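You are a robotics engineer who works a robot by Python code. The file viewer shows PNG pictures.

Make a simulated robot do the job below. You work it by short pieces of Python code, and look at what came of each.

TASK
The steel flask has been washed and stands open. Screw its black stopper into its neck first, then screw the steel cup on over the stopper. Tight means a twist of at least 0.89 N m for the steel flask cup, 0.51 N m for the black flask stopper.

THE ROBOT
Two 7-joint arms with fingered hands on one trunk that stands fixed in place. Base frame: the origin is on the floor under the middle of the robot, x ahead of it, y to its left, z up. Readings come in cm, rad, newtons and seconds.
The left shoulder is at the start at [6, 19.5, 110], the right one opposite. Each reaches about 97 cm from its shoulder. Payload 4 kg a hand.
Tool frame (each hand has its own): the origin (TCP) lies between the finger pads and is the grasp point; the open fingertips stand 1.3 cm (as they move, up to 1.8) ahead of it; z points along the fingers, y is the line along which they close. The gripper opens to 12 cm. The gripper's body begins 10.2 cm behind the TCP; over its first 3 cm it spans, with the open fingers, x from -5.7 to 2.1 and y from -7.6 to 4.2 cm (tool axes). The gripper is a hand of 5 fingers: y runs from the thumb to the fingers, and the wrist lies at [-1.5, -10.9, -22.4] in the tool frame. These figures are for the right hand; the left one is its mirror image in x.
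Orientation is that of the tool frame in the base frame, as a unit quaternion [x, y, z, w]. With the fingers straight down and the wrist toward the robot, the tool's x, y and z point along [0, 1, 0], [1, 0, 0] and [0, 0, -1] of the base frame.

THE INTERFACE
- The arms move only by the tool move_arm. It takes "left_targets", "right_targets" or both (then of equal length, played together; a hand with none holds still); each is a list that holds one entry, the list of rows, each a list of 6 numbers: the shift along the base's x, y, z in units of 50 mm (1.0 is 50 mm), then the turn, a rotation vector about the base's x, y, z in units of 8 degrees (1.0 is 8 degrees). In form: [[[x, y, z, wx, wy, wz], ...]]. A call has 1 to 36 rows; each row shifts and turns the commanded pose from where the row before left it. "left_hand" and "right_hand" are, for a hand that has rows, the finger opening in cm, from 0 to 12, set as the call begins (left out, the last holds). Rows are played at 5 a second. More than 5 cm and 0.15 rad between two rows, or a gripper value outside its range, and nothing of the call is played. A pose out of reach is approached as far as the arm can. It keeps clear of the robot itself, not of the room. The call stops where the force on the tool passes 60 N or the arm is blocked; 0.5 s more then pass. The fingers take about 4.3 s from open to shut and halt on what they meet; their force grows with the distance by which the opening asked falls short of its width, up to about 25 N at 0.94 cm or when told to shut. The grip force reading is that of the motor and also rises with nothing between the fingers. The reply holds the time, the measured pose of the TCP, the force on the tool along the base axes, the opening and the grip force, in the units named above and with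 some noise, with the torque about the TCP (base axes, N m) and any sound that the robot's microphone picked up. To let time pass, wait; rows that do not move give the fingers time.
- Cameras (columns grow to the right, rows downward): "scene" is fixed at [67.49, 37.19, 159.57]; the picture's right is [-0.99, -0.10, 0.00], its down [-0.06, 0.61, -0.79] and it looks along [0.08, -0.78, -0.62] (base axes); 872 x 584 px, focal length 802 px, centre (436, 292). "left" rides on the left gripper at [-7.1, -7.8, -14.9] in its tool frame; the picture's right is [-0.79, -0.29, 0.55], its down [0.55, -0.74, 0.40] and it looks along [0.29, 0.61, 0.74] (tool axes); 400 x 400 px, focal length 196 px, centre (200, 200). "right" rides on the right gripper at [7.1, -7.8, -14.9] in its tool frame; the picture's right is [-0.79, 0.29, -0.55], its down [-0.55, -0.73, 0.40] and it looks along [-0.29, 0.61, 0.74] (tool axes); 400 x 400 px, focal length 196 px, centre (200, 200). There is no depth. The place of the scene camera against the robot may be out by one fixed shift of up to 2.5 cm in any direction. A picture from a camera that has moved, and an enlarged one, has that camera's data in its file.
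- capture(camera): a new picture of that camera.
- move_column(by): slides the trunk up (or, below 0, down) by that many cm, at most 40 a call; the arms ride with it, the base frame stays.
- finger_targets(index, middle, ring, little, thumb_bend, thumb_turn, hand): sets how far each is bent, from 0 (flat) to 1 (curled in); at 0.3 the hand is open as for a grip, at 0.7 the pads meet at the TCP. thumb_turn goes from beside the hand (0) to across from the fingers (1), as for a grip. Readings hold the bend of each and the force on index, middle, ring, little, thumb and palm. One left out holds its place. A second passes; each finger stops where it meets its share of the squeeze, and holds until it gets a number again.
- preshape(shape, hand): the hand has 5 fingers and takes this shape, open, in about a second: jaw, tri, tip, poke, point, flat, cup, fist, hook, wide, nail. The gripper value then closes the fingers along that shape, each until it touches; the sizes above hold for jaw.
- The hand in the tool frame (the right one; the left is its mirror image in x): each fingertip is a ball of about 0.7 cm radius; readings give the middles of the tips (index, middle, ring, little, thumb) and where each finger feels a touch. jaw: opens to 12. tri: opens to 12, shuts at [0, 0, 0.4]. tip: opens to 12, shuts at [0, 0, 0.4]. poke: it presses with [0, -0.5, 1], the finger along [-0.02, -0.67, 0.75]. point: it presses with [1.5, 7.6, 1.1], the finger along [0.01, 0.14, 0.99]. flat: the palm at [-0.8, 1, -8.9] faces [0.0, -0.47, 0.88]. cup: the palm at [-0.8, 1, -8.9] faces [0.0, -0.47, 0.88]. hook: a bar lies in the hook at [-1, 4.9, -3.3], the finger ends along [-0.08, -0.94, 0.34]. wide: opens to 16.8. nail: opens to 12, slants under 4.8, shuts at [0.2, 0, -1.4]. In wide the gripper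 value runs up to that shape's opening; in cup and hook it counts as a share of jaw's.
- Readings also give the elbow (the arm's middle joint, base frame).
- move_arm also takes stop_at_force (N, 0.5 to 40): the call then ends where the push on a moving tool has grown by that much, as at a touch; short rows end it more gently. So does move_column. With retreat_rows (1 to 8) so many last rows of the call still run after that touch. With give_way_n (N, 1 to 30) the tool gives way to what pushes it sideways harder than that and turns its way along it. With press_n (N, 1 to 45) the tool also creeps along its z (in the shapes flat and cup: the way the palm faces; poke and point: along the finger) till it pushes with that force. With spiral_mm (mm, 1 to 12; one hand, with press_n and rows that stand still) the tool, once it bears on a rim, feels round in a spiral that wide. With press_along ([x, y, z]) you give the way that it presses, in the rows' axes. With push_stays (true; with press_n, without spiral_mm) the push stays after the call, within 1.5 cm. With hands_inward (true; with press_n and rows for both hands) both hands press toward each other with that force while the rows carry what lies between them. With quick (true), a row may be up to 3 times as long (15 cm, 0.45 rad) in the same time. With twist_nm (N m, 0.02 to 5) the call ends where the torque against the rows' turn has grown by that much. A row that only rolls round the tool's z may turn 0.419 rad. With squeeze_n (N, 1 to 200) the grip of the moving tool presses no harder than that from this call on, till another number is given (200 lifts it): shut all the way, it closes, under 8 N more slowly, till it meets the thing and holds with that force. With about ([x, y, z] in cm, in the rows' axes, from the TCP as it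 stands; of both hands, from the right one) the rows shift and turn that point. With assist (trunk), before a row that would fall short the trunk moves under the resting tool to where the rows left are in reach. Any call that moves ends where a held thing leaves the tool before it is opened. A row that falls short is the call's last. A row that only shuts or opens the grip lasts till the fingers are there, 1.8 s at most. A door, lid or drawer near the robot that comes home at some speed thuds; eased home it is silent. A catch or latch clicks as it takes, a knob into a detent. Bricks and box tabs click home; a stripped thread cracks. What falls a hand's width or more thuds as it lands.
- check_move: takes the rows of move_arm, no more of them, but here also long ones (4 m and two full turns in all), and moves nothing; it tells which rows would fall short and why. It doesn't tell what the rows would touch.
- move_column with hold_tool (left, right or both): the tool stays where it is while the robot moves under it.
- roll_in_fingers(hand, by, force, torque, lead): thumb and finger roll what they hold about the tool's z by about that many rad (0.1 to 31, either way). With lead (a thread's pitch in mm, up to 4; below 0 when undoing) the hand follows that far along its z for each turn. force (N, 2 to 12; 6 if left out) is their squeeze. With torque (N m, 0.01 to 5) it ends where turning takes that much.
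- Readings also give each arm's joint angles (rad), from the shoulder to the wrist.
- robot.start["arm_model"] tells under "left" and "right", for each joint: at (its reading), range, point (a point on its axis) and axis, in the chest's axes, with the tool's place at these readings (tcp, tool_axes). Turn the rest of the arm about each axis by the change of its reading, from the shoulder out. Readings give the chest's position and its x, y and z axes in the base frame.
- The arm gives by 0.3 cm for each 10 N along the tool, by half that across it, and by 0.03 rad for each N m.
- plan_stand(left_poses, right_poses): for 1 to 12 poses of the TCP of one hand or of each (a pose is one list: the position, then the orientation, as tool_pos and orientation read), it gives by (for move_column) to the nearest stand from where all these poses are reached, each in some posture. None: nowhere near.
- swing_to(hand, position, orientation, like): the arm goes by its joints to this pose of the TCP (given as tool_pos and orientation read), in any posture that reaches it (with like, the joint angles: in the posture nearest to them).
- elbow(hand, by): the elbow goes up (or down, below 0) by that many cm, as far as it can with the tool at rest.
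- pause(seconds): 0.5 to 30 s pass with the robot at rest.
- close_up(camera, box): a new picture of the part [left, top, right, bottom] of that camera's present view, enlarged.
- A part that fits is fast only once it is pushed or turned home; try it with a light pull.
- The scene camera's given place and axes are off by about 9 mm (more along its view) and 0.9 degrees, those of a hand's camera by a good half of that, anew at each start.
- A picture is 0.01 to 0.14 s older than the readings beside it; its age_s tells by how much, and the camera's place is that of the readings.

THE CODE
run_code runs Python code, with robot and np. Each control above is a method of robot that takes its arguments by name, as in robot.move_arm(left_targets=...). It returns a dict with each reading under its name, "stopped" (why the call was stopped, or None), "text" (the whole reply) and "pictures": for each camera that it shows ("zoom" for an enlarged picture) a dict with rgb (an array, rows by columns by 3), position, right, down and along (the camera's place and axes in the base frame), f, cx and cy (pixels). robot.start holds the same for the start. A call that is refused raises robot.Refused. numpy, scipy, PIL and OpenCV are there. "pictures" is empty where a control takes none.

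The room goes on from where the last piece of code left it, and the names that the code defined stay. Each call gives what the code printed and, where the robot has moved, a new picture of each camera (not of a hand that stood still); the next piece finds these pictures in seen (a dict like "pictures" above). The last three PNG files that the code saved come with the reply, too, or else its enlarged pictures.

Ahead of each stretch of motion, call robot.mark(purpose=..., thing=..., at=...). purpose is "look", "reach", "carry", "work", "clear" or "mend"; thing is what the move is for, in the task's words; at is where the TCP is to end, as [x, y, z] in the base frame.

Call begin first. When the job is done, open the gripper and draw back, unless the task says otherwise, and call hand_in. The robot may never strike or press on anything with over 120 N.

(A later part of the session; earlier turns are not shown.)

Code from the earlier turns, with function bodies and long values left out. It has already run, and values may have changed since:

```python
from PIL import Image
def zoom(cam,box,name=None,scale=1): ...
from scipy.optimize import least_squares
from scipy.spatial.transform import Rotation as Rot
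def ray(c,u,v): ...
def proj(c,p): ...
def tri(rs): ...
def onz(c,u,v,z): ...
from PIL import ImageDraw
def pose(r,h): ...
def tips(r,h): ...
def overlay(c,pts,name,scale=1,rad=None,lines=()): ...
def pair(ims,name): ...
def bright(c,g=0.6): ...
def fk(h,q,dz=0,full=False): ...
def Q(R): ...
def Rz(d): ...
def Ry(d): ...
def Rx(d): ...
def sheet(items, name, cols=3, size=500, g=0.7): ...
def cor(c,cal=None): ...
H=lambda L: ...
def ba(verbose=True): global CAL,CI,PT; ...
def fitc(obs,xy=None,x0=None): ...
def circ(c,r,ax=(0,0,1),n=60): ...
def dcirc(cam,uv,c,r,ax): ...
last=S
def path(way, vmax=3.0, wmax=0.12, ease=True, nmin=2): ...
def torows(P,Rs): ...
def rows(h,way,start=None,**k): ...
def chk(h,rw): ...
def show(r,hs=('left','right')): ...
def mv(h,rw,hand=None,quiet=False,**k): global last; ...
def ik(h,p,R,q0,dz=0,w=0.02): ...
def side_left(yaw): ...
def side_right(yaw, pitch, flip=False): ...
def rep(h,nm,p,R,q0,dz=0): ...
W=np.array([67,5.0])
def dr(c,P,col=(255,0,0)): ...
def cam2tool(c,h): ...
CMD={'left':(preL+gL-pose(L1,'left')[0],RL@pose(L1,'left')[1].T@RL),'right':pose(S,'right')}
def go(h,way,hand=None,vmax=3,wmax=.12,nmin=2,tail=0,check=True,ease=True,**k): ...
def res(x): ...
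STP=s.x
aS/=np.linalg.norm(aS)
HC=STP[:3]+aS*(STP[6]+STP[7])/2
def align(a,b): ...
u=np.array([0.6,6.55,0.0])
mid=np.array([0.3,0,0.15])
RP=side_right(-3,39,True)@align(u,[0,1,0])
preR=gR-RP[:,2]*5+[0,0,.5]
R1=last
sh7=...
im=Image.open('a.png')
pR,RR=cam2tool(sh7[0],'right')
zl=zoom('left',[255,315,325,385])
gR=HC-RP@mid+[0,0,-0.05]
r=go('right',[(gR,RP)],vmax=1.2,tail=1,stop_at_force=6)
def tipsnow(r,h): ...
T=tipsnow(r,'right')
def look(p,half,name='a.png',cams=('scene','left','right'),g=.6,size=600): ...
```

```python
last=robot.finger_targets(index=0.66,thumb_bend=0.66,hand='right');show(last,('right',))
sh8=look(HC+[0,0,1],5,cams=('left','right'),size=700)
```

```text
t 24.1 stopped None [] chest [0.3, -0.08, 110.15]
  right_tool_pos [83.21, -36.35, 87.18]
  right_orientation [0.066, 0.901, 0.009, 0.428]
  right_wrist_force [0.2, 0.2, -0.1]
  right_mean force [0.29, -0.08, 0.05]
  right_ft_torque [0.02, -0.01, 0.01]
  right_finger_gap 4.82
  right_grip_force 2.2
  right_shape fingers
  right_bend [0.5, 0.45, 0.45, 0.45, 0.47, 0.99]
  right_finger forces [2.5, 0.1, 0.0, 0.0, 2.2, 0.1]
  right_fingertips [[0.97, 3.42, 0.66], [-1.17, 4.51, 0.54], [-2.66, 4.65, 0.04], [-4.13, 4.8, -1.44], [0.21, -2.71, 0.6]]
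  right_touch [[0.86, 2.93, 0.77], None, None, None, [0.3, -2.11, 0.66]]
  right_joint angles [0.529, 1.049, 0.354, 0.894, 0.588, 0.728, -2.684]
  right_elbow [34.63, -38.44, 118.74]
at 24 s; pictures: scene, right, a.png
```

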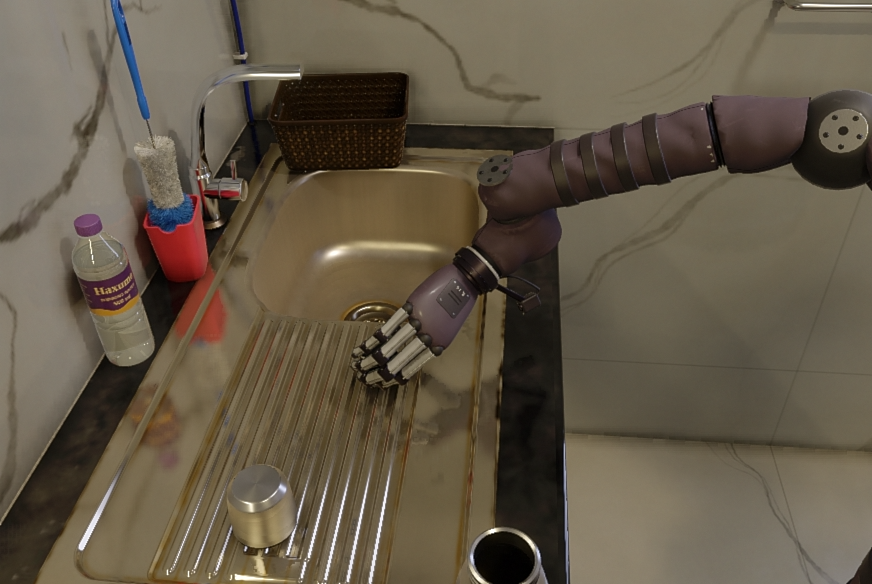

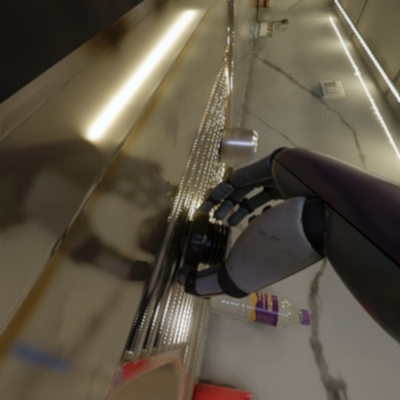

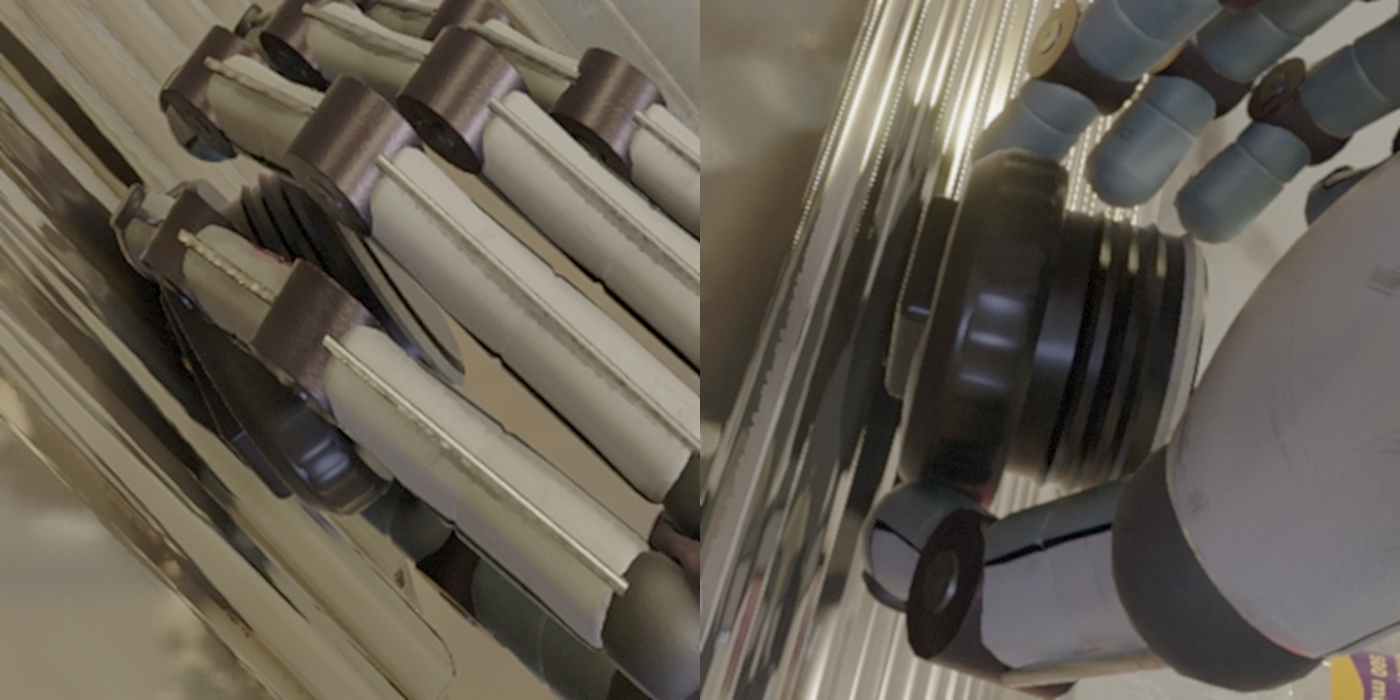

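```python
last=robot.pause(seconds=0.5);show(last,('right',))
p,R=pose(last,'right')
for t in last['right_touch']:
    if t is not None:
        w=p+R@np.array(t)-HC;print(w,w@aS)
T=tips(last,'right');print(T,(T-HC)@aS)
```

```text
t 24.6 stopped None [] chest [0.3, -0.08, 110.15]
  right_tool_pos [83.2, -36.38, 87.18]
  right_orientation [0.066, 0.901, 0.009, 0.428]
  right_wrist_force [0.4, -0.2, 0.6]
  right_mean force [-0.01, 0.08, 0.39]
  right_ft_torque [-0.01, 0.01, 0.0]
  right_finger_gap 4.8
  right_grip_force 2.4
  right_shape fingers
  right_bend [0.5, 0.45, 0.45, 0.45, 0.47, 1.0]
  right_finger forces [2.8, 0.1, 0.0, 0.0, 2.4, 0.0]
  right_fingertips [[0.9, 3.47, 0.74], [-1.17, 4.51, 0.54], [-2.66, 4.65, 0.04], [-4.13, 4.8, -1.44], [0.21, -2.71, 0.6]]
  right_touch [[0.89, 3.02, 0.69], None, None, None, [0.27, -2.2, 0.55]]
  right_joint angles [0.529, 1.049, 0.354, 0.894, 0.588, 0.728, -2.684]
  right_elbow [34.63, -38.44, 118.74]
[ 0.429  3.039 -0.502] -0.40507912097532445
[ 0.127 -2.207 -0.315] -0.234281306985609
[[ 83.596 -32.857  86.27 ]
 [ 84.85  -32.08   88.068]
 [ 85.41  -32.11   89.543]
 [ 85.201 -32.088  91.623]
 [ 83.231 -39.064  86.441]] [-0.395  1.672  3.245  5.182 -0.243]
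at 25 s; pictures: scene
```

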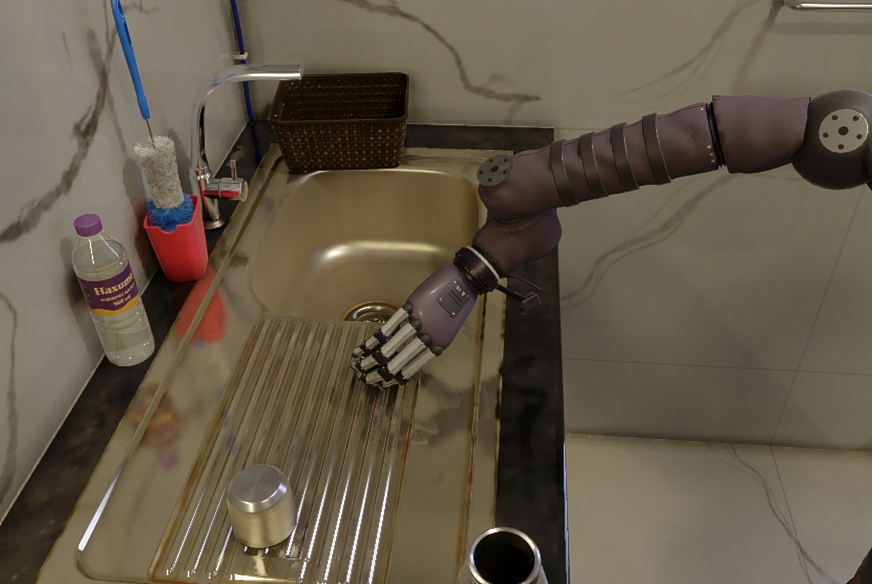

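```python
r=mv('right',[[0.]*6],squeeze_n=25,quiet=True);print(r['right_finger forces'],r['right_shape'])
if r['right_finger forces'][0]<4:
    last=robot.finger_targets(index=0.72,thumb_bend=0.72,hand='right')
show(last,('right',))
sh8=look(HC+[0,0,1],5,cams=('left','right'),size=700)
```

```text
[2.8, 0.1, 0.0, 0.0, 2.5, 0.0] fingers
t 25.7 stopped None [] chest [0.31, -0.09, 110.15]
  right_tool_pos [83.2, -36.39, 87.15]
  right_orientation [0.066, 0.901, 0.009, 0.428]
  right_wrist_force [0.1, 0.3, -0.1]
  right_mean force [-0.19, -0.09, 0.2]
  right_ft_torque [0.0, 0.02, 0.0]
  right_finger_gap 4.72
  right_grip_force 4.4
  right_shape fingers
  right_bend [0.53, 0.45, 0.45, 0.45, 0.49, 1.0]
  right_finger forces [4.1, 0.1, 0.1, 0.1, 4.1, 0.1]
  right_fingertips [[0.75, 3.04, 0.81], [-1.17, 4.51, 0.54], [-2.66, 4.65, 0.04], [-4.13, 4.8, -1.44], [0.1, -3.14, 0.51]]
  right_touch [[0.74, 2.52, 0.74], None, None, None, [0.2, -2.53, 0.46]]
  right_joint angles [0.529, 1.049, 0.354, 0.894, 0.588, 0.728, -2.684]
  right_elbow [34.63, -38.44, 118.74]
at 26 s; pictures: scene, a.png
```

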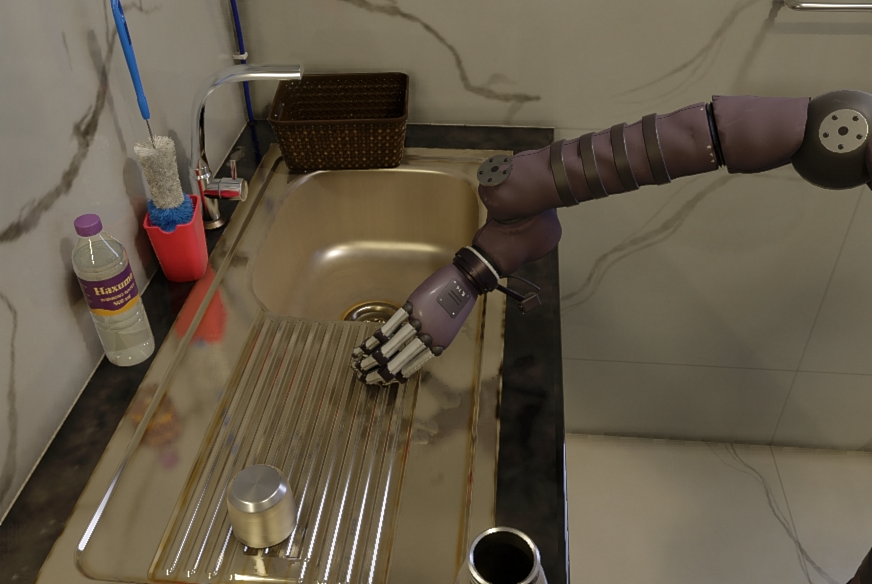

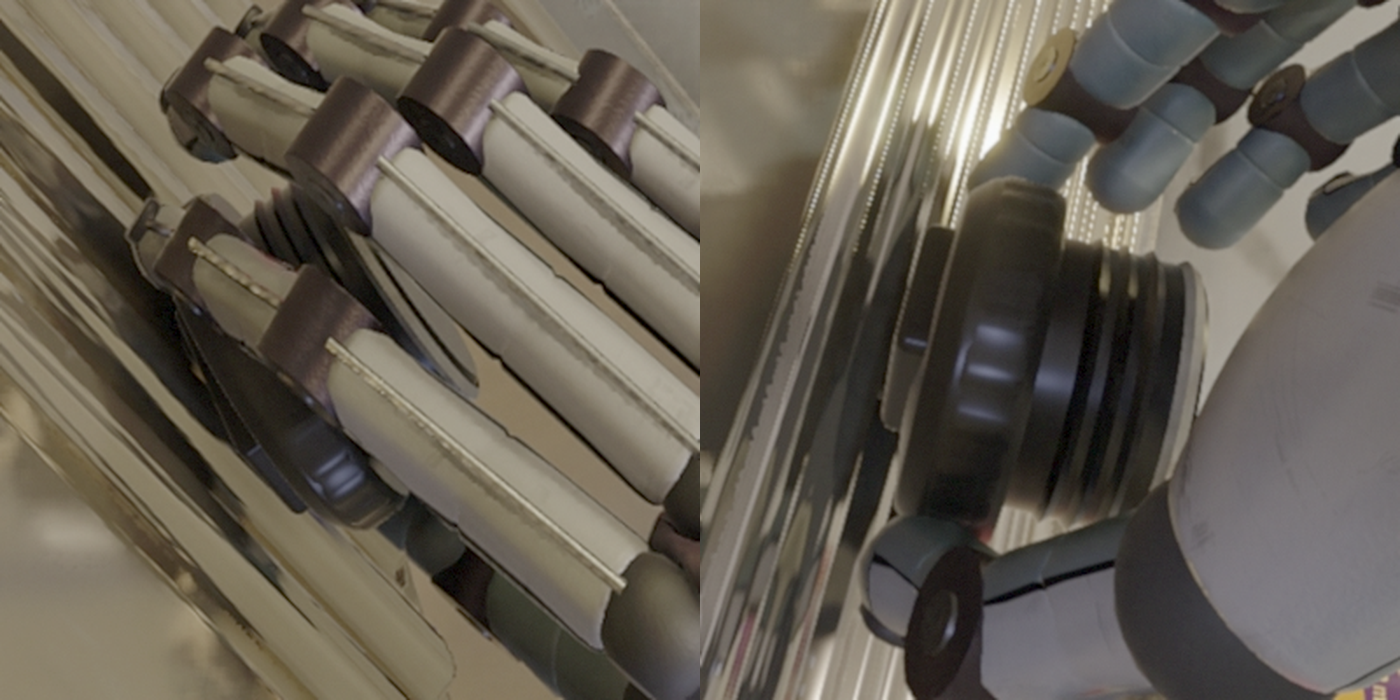

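```python
aT=RP.T@aS;hT=np.array([0.2,0.0,0.3])
def Rins(yaw,aT):
    R=side_right(yaw,-22);return align(R@aT,[0,0,-1])@R
RI=Rins(62,aT)
hov=np.r_[W,113.0]-RI@hT
robot.mark(purpose='carry',thing='black flask stopper',at=[float(v) for v in hov-[0,0,3]])
r=go('right',[(gR+[0,0,2],RP),(gR+[-2,1,9],RP)],vmax=1.6)
sh9=look(pose(r,'right')[0],4.5,cams=('left','right'),size=700)
q0=np.array(r['right_joint angles'])
pre=hov+[-2,-4,2.5]
qi=rep('right','insert',pre,RI,[0.1,.9,0.4,1.9,-.2,-1.4,1.3])
for t in np.linspace(0,1,11):
    p,R,pts,_=fk('right',q0+(qi-q0)*t,full=True);print(p,R@aT,'cam',p+R@[7.1,-7.8,-14.9],'wr',pts[5])
```

```text
t 27.7 stopped None [] chest [0.29, -0.08, 110.16]
  right_tool_pos [81.05, -35.46, 96.15]
  right_orientation [0.067, 0.901, 0.01, 0.429]
  right_wrist_force [-0.4, 0.0, -0.3]
  right_ft_torque [-0.03, 0.01, -0.02]
  right_finger_gap 4.73
  right_grip_force 4.2
  right_shape fingers
  right_bend [0.53, 0.45, 0.45, 0.45, 0.49, 1.0]
  right_finger forces [3.8, 0.0, 0.0, 0.0, 3.8, 0.0]
  right_fingertips [[0.75, 3.04, 0.81], [-1.17, 4.51, 0.54], [-2.66, 4.65, 0.04], [-4.13, 4.8, -1.44], [0.1, -3.14, 0.51]]
  right_touch [[0.82, 2.58, 0.64], None, None, None, [0.16, -2.49, 0.36]]
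  right_joint angles [0.487, 0.826, 0.307, 1.077, 0.639, 0.719, -2.62]
  right_elbow [31.76, -38.06, 125.76]
  right joints allow a turn about the tool's z of [0.873, -4.014]
insert [ 0.089  0.654  0.454  2.207 -0.191 -1.317  1.353] 0.0 elb [ 30.2 -28.9 134.2] wr [ 45.2 -11.4 106.1] d 40.1
[ 80.873 -35.21   96.292] [ 0.285 -0.019  0.958] cam [ 64.058 -41.471  99.66 ] wr [ 63.31  -45.313 110.784]
[ 79.928 -32.775  93.542] [ 0.433 -0.251  0.866] cam [ 62.926 -35.691  99.515] wr [ 63.175 -41.194 109.942]
[ 79.021 -29.871  91.904] [ 0.45  -0.495  0.743] cam [ 62.602 -29.889  99.883] wr [ 62.632 -37.104 109.212]
[ 78.394 -26.491  91.33 ] [ 0.359 -0.716  0.598] cam [ 62.871 -24.398 100.706] wr [ 61.685 -33.097 108.583]
[ 78.069 -22.658  91.82 ] [ 0.201 -0.885  0.42 ] cam [ 63.322 -19.48  102.1  ] wr [ 60.343 -29.224 108.044]
[ 77.846 -18.429  93.425] [ 0.031 -0.981  0.191] cam [ 63.442 -15.313 104.199] wr [ 58.622 -25.534 107.584]
[ 77.346 -13.914  96.19 ] [-0.097 -0.991 -0.094] cam [ 62.74 -12.04 106.98] wr [ 56.541 -22.076 107.193]
[ 76.098  -9.331 100.061] [-0.148 -0.9   -0.41 ] cam [ 60.899  -9.816 110.161] wr [ 54.124 -18.893 106.86 ]
[ 73.685  -5.035 104.814] [-0.119 -0.698 -0.706] cam [ 57.921  -8.783 113.223] wr [ 51.401 -16.03  106.578]
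[ 69.902  -1.492 110.038] [-0.047 -0.387 -0.921] cam [ 54.186  -8.964 115.556] wr [ 48.405 -13.524 106.338]
[ 64.884   0.836 115.201] [ 0.  0. -1.] cam [ 50.347 -10.111 116.658] wr [ 45.176 -11.411 106.135]
at 28 s; pictures: scene, right, a.png
```

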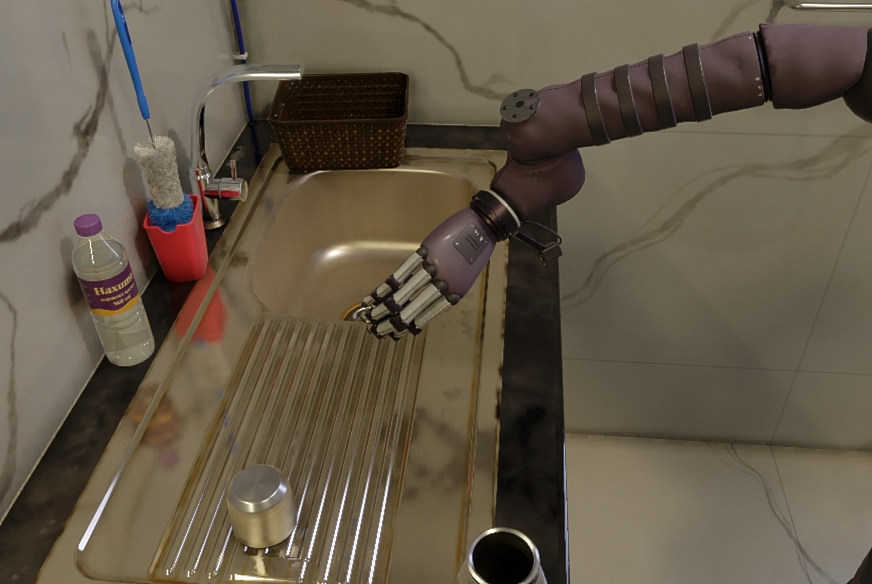

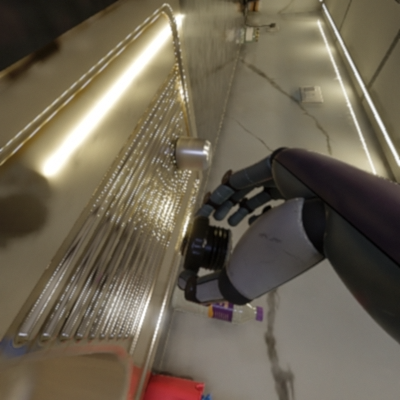

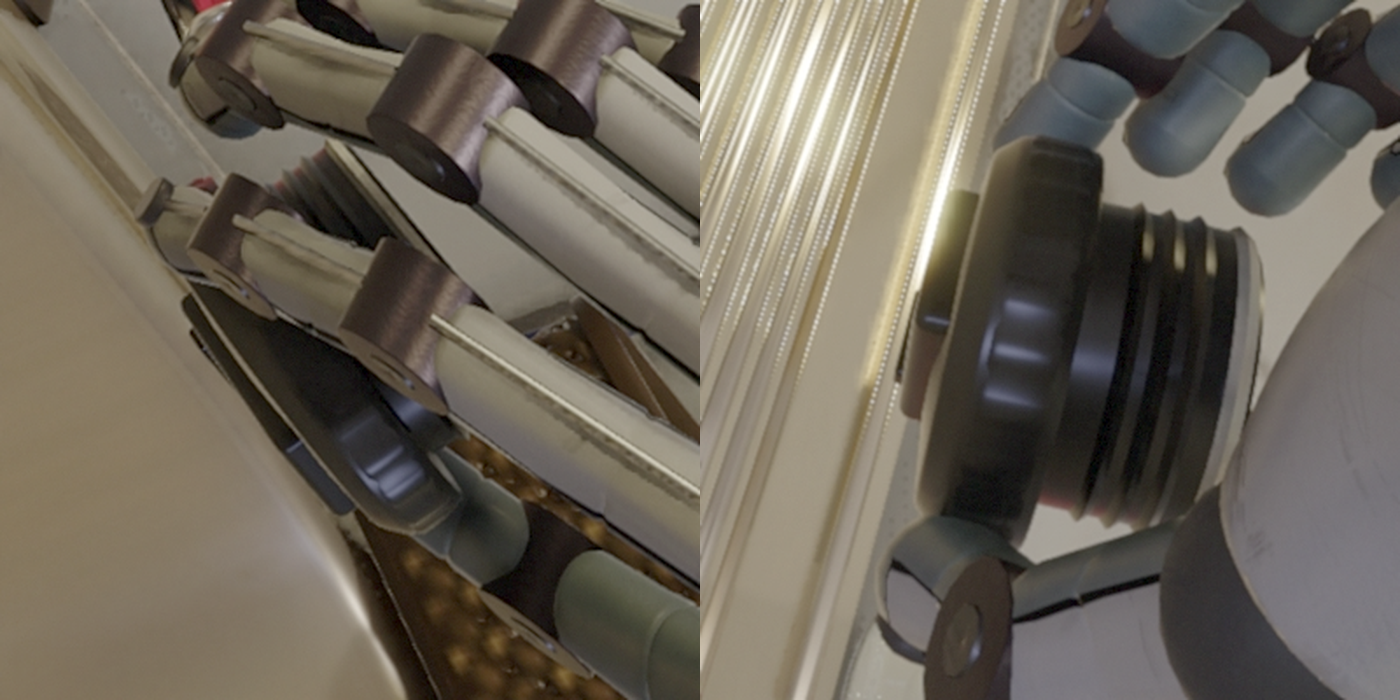

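```python
Rm=[fk('right',q0+(qi-q0)*t)[1] for t in(.25,.5,.75)]
hov=np.r_[W,113.6]-RI@hT+np.array([-.5,-1,0])
way=[([78.5,-28,101],Rm[0]),([75,-20,106],Rm[1]),([70,-11.5,111],Rm[2]),([65.5,-2,114.5],RI),(hov,RI)]
rw=rows('right',way,start=CMD['right'],vmax=2.2,wmax=.125);chk('right',rw)
r=go('right',way,vmax=2.2,wmax=.125)
sh10=look(np.r_[W,110.5],5.5)
```

```text
32 every row is in reach
right fingertips at the last pose, as now bent (base frame): [[69.4, 2.8, 114.2], [70.7, 2.6, 112.2], [70.7, 2.7, 110.6], [70.4, 2.0, 108.6], [63.9, 5.7, 114.0]]
t 34.9 stopped None [] chest [0.23, -0.09, 109.99]
  right_tool_pos [66.44, 3.86, 113.5]
  right_orientation [0.494, 0.253, 0.701, -0.449]
  right_wrist_force [-0.7, 0.0, 0.2]
  right_ft_torque [0.02, -0.05, 0.0]
  right_finger_gap 4.73
  right_grip_force 4.0
  right_shape fingers
  right_bend [0.53, 0.45, 0.45, 0.45, 0.49, 1.0]
  right_finger forces [3.9, 0.0, 0.1, 0.0, 3.9, 0.0]
  right_fingertips [[0.75, 3.04, 0.81], [-1.17, 4.51, 0.54], [-2.66, 4.65, 0.04], [-4.13, 4.8, -1.44], [0.1, -3.14, 0.51]]
  right_touch [[0.78, 2.64, 0.73], None, None, None, [0.21, -2.55, 0.45]]
  right_joint angles [0.876, 1.778, 1.613, 2.131, -0.18, -0.794, -0.099]
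  right_elbow [31.0, -39.7, 95.1]
  right joints allow a turn about the tool's z of [3.491, -5.411]
at 35 s; pictures: scene, right, a.png
```

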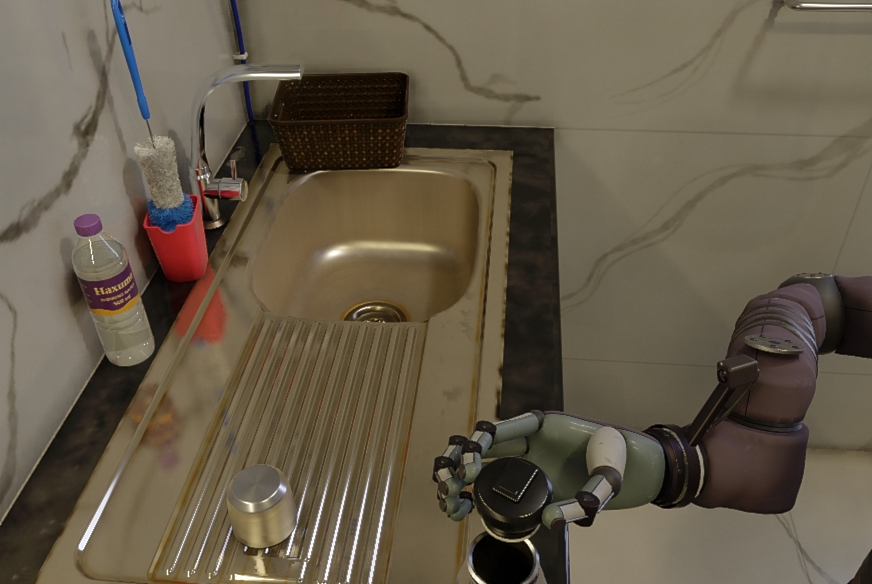

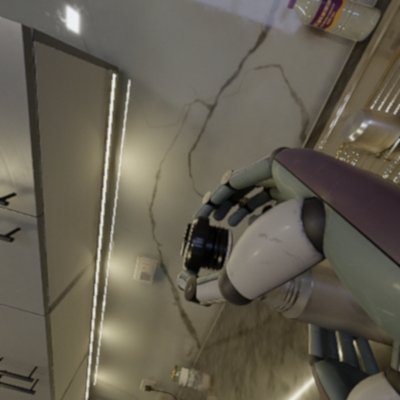

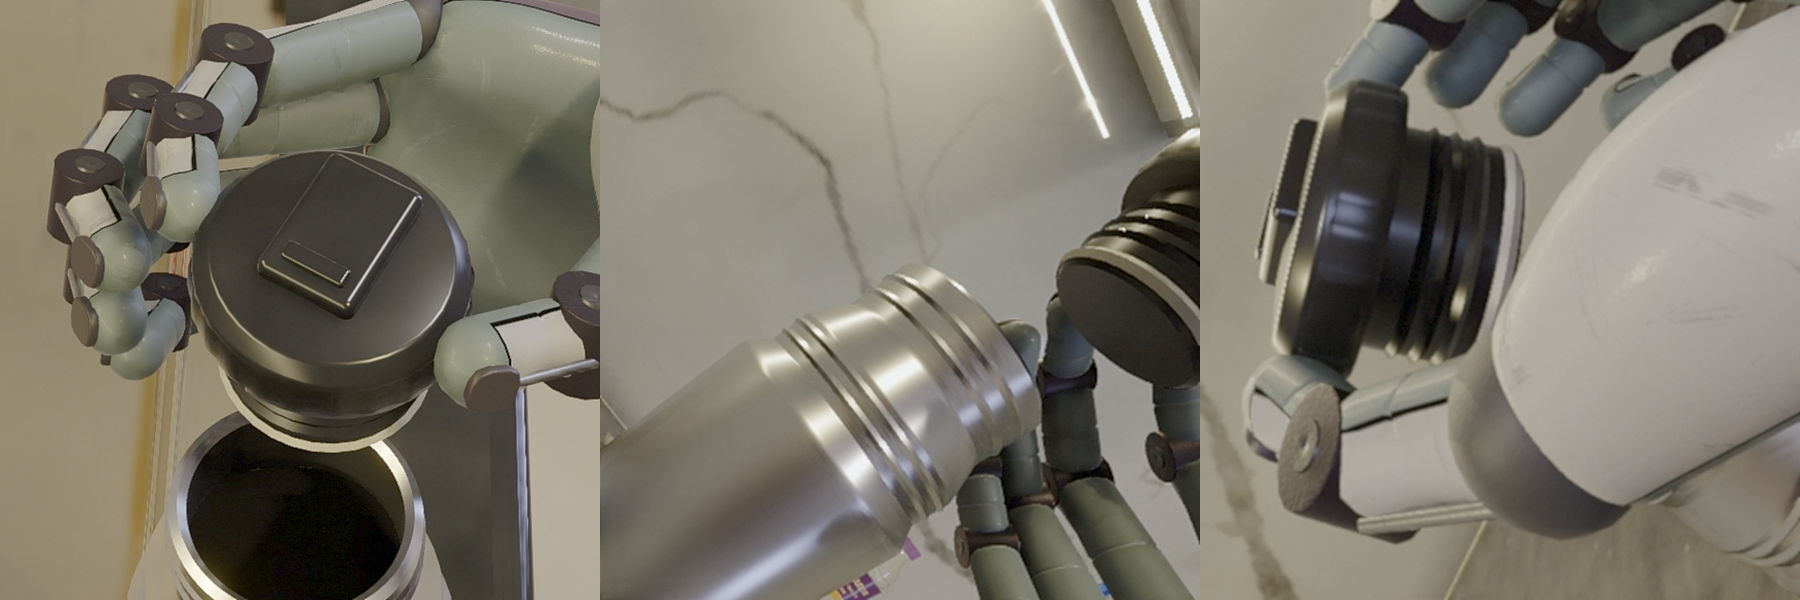

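```python
sa=sheet([('scene',508,516,66)],'a.png',cols=1,size=1000,g=.55)[0]
sb=sheet([('left',335,175,65)],'b.png',cols=1,size=1000,g=.55)[0]
sc=sheet([('right',207,245,32)],'c.png',cols=1,size=900,g=.55)[0]
```

```text
at 35 s; pictures: a.png, b.png, c.png
```

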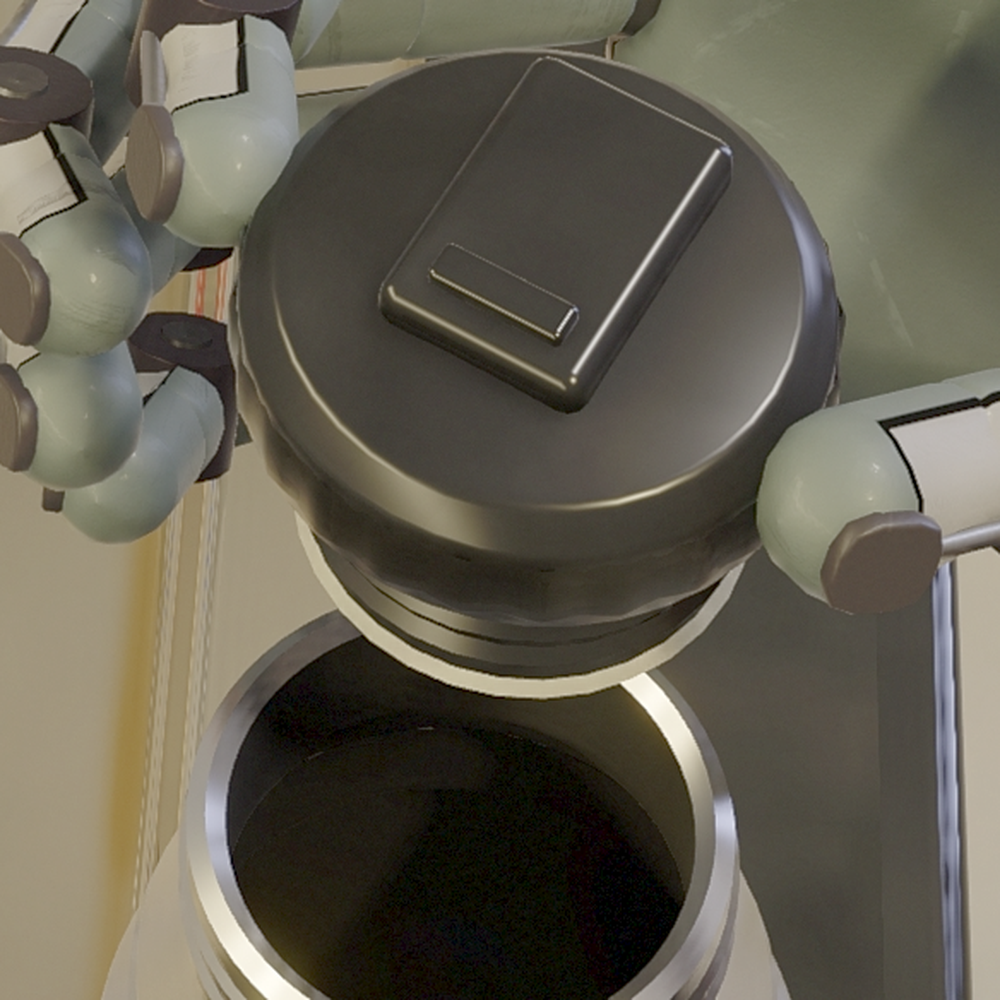

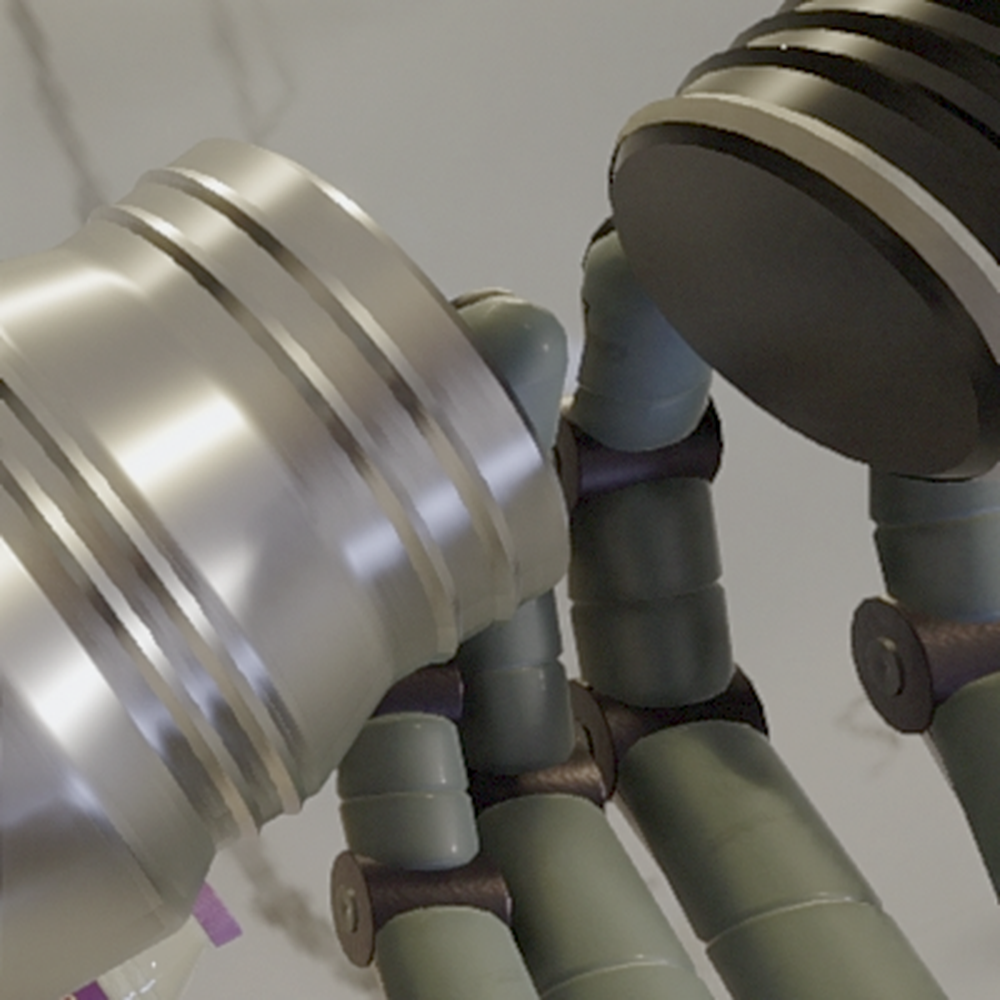

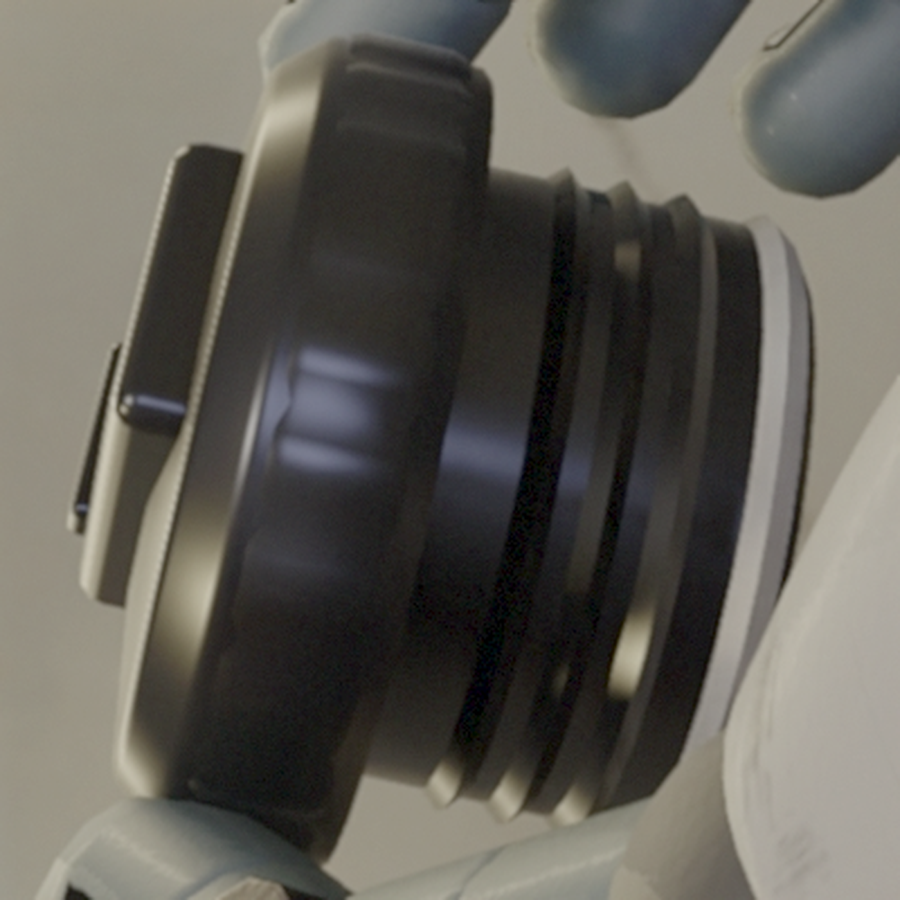

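```python
def fitbody(obs,prof,x0,free=(),tiltsd=None,shift=()):
    # obs: list of (ring,cam,pts); prof: ring->(h,r); free: list of (ring,idx)
    def un(x):
        pr={k:list(v) for k,v in prof.items()}
        for i,(k,j) in enumerate(free):pr[k][j]=x[5+i]
        ax=np.array([x[3],x[4],1]);return x[:3],ax/np.linalg.norm(ax),pr
    def res(x):
        c,ax,pr=un(x);r=[]
        for k,cam,L in obs:
            o=np.zeros(3)
            if cam['name'] in shift:b=5+len(free)+3*shift.index(cam['name']);o=x[b:b+3]
            r+=dcirc(cam,L,c+o+ax*pr[k][0],pr[k][1],ax)
        r=list(np.array(r)/0.02)
        r+=[(x[5+i]-prof[k][j])/0.2 for i,(k,j) in enumerate(free)]+list(x[5+len(free):]/0.15)
        if tiltsd:r+=list(x[3:5]/tiltsd)
        return r
    s=least_squares(res,list(x0)+[0,0]+[prof[k][j] for k,j in free]+[0]*(3*len(shift)))
    c,ax,pr=un(s.x);print('c',c,'tilt deg',np.degrees(ax[:2]),{k:np.round(v,2) for k,v in pr.items()},'rms',np.std(s.fun).round(2),s.x[5+len(free):],'sd',np.sqrt(np.diag(np.linalg.pinv(s.jac.T@s.jac)))[:5])
    return c,ax,pr
FO=[('in',sa,[(227,820),(240,745),(280,685),(340,643),(650,710),(685,775),(696,840),(680,910),(640,965),(595,995),(240,885),(275,950),(320,992)]),
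('out',sb,[(240,141),(300,165),(360,210),(420,268),(480,352),(530,430),(560,500),(566,550)]),
('t1',sb,[(150,176),(200,188),(260,232),(330,298),(400,378),(460,465),(500,540),(512,600)])]
fc,fa,fpr=fitbody(FO,{'in':(0,2.133),'out':(-0.1,2.5),'t1':(-.75,2.6)},[67,5,108.4],[('out',1),('t1',0),('t1',1)],tiltsd=.01,shift=('left',))
SO2=[('seal',sa,[(297,530),(325,590),(380,648),(450,685),(530,698),(610,686),(680,650),(730,595)]),
('seal',sb,[(640,112),(690,97),(760,115),(840,162),(920,235),(980,315)]),
('end',sb,[(612,190),(640,280),(700,355),(780,420),(870,465),(940,476),(650,148),(720,155),(800,200),(880,265),(950,355),(977,430)]),
('seal',sc,[(765,219),(791,300),(783,430),(760,560),(735,660)]),
('top',sa,[(270,270),(290,355),(350,445),(450,496),(560,508),(670,485),(760,410),(802,320),(795,240)]),
('top',sc,[(262,100),(222,260),(190,420),(158,580),(128,730)]),
('hb',sa,[(340,555),(430,605),(540,626),(640,615),(720,578)]),
('hb',sc,[(490,90),(485,200),(455,380),(415,590),(365,770),(335,850)])]
sc_,sa_,spr=fitbody(SO2,{'seal':(0,2.07),'end':(-.28,1.88),'top':(3.15,2.2),'hb':(1.9,2.5)},[66.5,4,111],[('seal',1),('end',0),('end',1),('top',0),('top',1),('hb',0),('hb',1)],shift=('left','right'))
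fc,fa,fpr=fitbody(FO,{'in':(0,2.133),'out':(-0.1,2.5),'t1':(-.75,2.6)},[67,5,108.4],[('in',1),('out',1),('t1',0),('t1',1)],tiltsd=.01)
sc_,sa_,spr=fitbody(SO2,{'seal':(0,2.07),'end':(-.28,1.88),'top':(3.15,2.2),'hb':(1.9,2.5)},[66.5,4,111],[('seal',1),('end',0),('end',1),('top',0),('top',1),('hb',0),('hb',1)],shift=('right',))
```

```text
c [ 67.082   5.327 108.482] tilt deg [0.695 0.641] {'in': array([0.  , 2.13]), 'out': array([-0.1 ,  2.43]), 't1': array([-0.7 ,  2.57])} rms 0.95 [ 0.021  0.031 -0.08 ] sd [0.007 0.061 0.094 0.006 0.006]
c [ 66.706   3.762 111.278] tilt deg [-0.765  3.729] {'seal': array([0.  , 2.06]), 'end': array([-0.17,  1.78]), 'top': array([3.37, 2.3 ]), 'hb': array([1.99, 2.56])} rms 1.29 [-0.126  0.186 -0.081 -0.151 -0.006  0.023] sd [0.009 0.063 0.084 0.003 0.003]
c [ 67.086   5.304 108.425] tilt deg [0.149 0.138] {'in': array([0.  , 2.14]), 'out': array([-0.1 ,  2.41]), 't1': array([-0.72,  2.6 ])} rms 1.12 [] sd [0.007 0.016 0.022 0.006 0.005]
c [ 66.717   3.836 111.324] tilt deg [-0.684  3.735] {'seal': array([0.  , 2.03]), 'end': array([-0.22,  1.8 ]), 'top': array([3.38, 2.28]), 'hb': array([1.71, 2.41])} rms 2.84 [-0.323 -0.207 -0.004] sd [0.008 0.01  0.009 0.002 0.003]
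at 35 s; pictures: none, as the robot has not moved
```

```python
def retarget(h,c,a,c2,a2=(0,0,1),yaw=0):
    # new commanded pose that takes held point c / axis a to c2 / a2
    p,R=CMD[h];D=Rz(yaw)@align(a,a2);return np.array(c2)+D@(p-np.array(c)),D@R
M=np.array([67.085,5.31,108.43])
p2,R2=retarget('right',[66.71,3.82,111.31],sa_,M+[0,0,0.65])
r=go('right',[(p2+[0,-.2,1],R2),(p2,R2)],vmax=.8,wmax=.03,tail=1)
def ov(c,cen,ax,pr,name,keys=None):
    im=Image.open(name);d=ImageDraw.Draw(im)
    for k in keys or pr:
        for u,v in proj(cor(c),circ(np.array(cen)+np.array(ax)*pr[k][0],pr[k][1],ax,48)):d.ellipse([u-1,v-1,u+1,v+1],fill=(255,0,0))
    im.save(name)
sa=sheet([('scene',505,524,60)],'a.png',cols=1,size=1000,g=.55)[0]
sb=sheet([('left',335,165,65)],'b.png',cols=1,size=1000,g=.55)[0]
spr={'seal':(0,2.06),'end':(-.19,1.8),'top':(3.37,2.3),'hb':(1.97,2.56)}
for c,n in((sa,'a.png'),(sb,'b.png')):
    ov(c,M+[0,0,.65],[0,0,1],spr,n);ov(c,M,[0,0,1],fpr,n,['in','t1'])
```

```text
t 36.4 stopped None [] chest [0.21, 0.08, 109.98]
  right_tool_pos [66.8, 5.36, 111.23]
  right_orientation [0.481, 0.228, 0.706, -0.466]
  right_wrist_force [0.6, 0.1, -1.3]
  right_ft_torque [-0.04, -0.02, 0.0]
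  right_finger_gap 4.73
  right_grip_force 3.9
  right_shape fingers
  right_bend [0.53, 0.45, 0.45, 0.45, 0.49, 1.0]
  right_finger forces [3.9, 0.1, 0.0, 0.0, 4.0, 0.1]
  right_fingertips [[0.75, 3.04, 0.81], [-1.17, 4.51, 0.54], [-2.66, 4.65, 0.04], [-4.13, 4.8, -1.44], [0.1, -3.14, 0.51]]
  right_touch [[0.79, 2.64, 0.56], None, None, None, [0.24, -2.46, 0.38]]
  right_joint angles [0.843, 1.778, 1.522, 2.114, -0.332, -0.84, 0.089]
  right_elbow [31.79, -38.77, 94.97]
  right joints allow a turn about the tool's z of [1.047, -5.236]
at 36 s; pictures: scene, right, a.png, b.png
```

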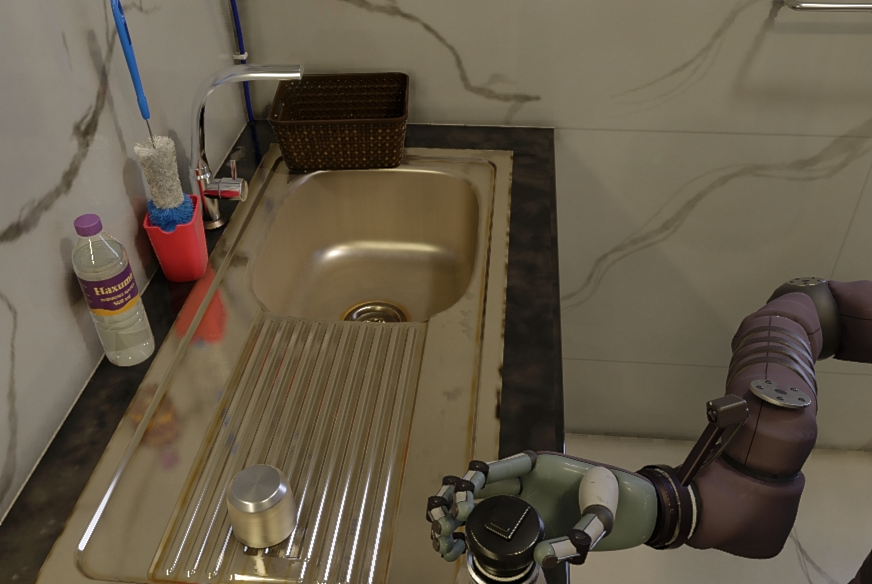

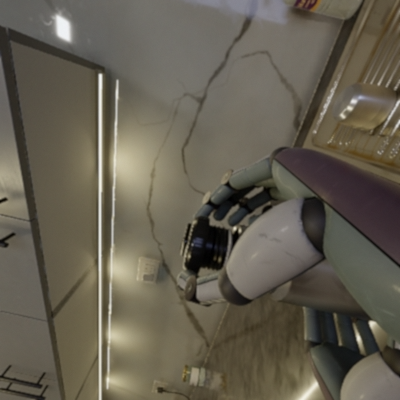

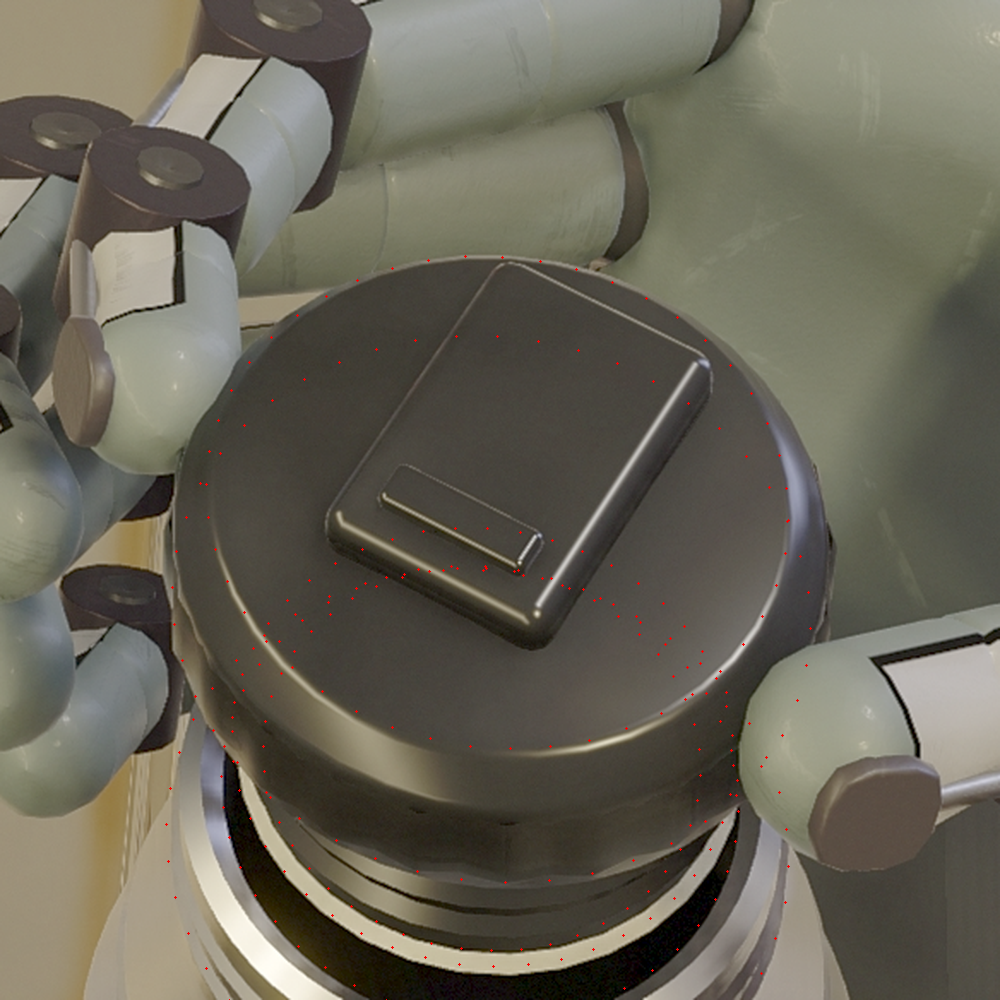

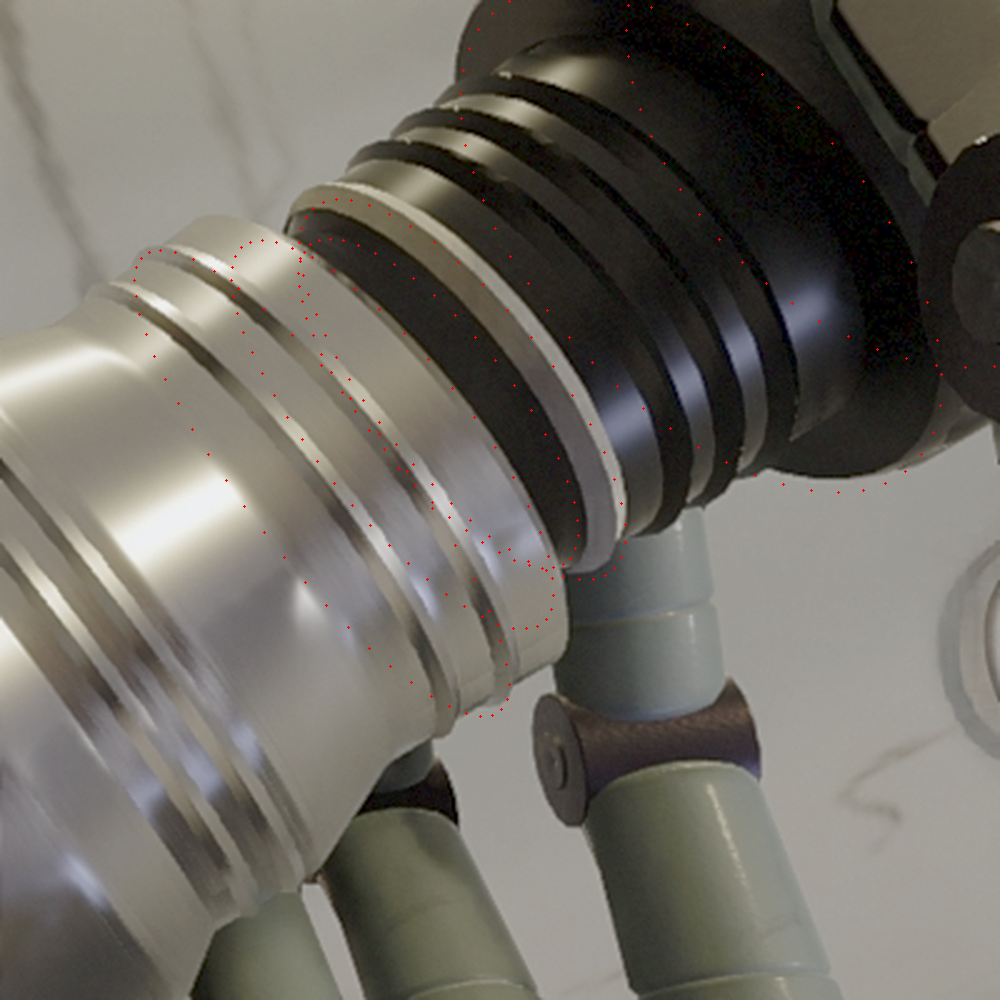

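```python
p,R=CMD['right']
r=go('right',[(p+[0,-0.04,-1.9],R)],vmax=.17,ease=False,stop_at_force=2)
sh10=look(M+[0,0,1],4.5)
```

```text
t 39.3 stopped None [] chest [0.21, -0.07, 110.04]
  right_tool_pos [66.8, 5.18, 109.36]
  right_orientation [0.481, 0.228, 0.706, -0.466]
  right_wrist_force [-0.5, 0.0, -0.3]
  right_ft_torque [0.02, 0.0, -0.01]
  right_finger_gap 4.73
  right_grip_force 4.6
  right_shape fingers
  right_bend [0.53, 0.45, 0.45, 0.45, 0.49, 1.0]
  right_finger forces [3.9, 0.0, 0.0, 0.0, 3.9, 0.0]
  right_fingertips [[0.75, 3.04, 0.81], [-1.17, 4.51, 0.54], [-2.66, 4.65, 0.04], [-4.13, 4.8, -1.44], [0.1, -3.14, 0.51]]
  right_touch [[0.81, 2.61, 0.66], None, None, None, [0.23, -2.51, 0.37]]
  right_joint angles [0.86, 1.794, 1.478, 2.108, -0.394, -0.827, 0.133]
  right_elbow [31.1, -39.06, 94.37]
  right joints allow a turn about the tool's z of [1.222, -5.236]
at 39 s; pictures: scene, right, a.png
```

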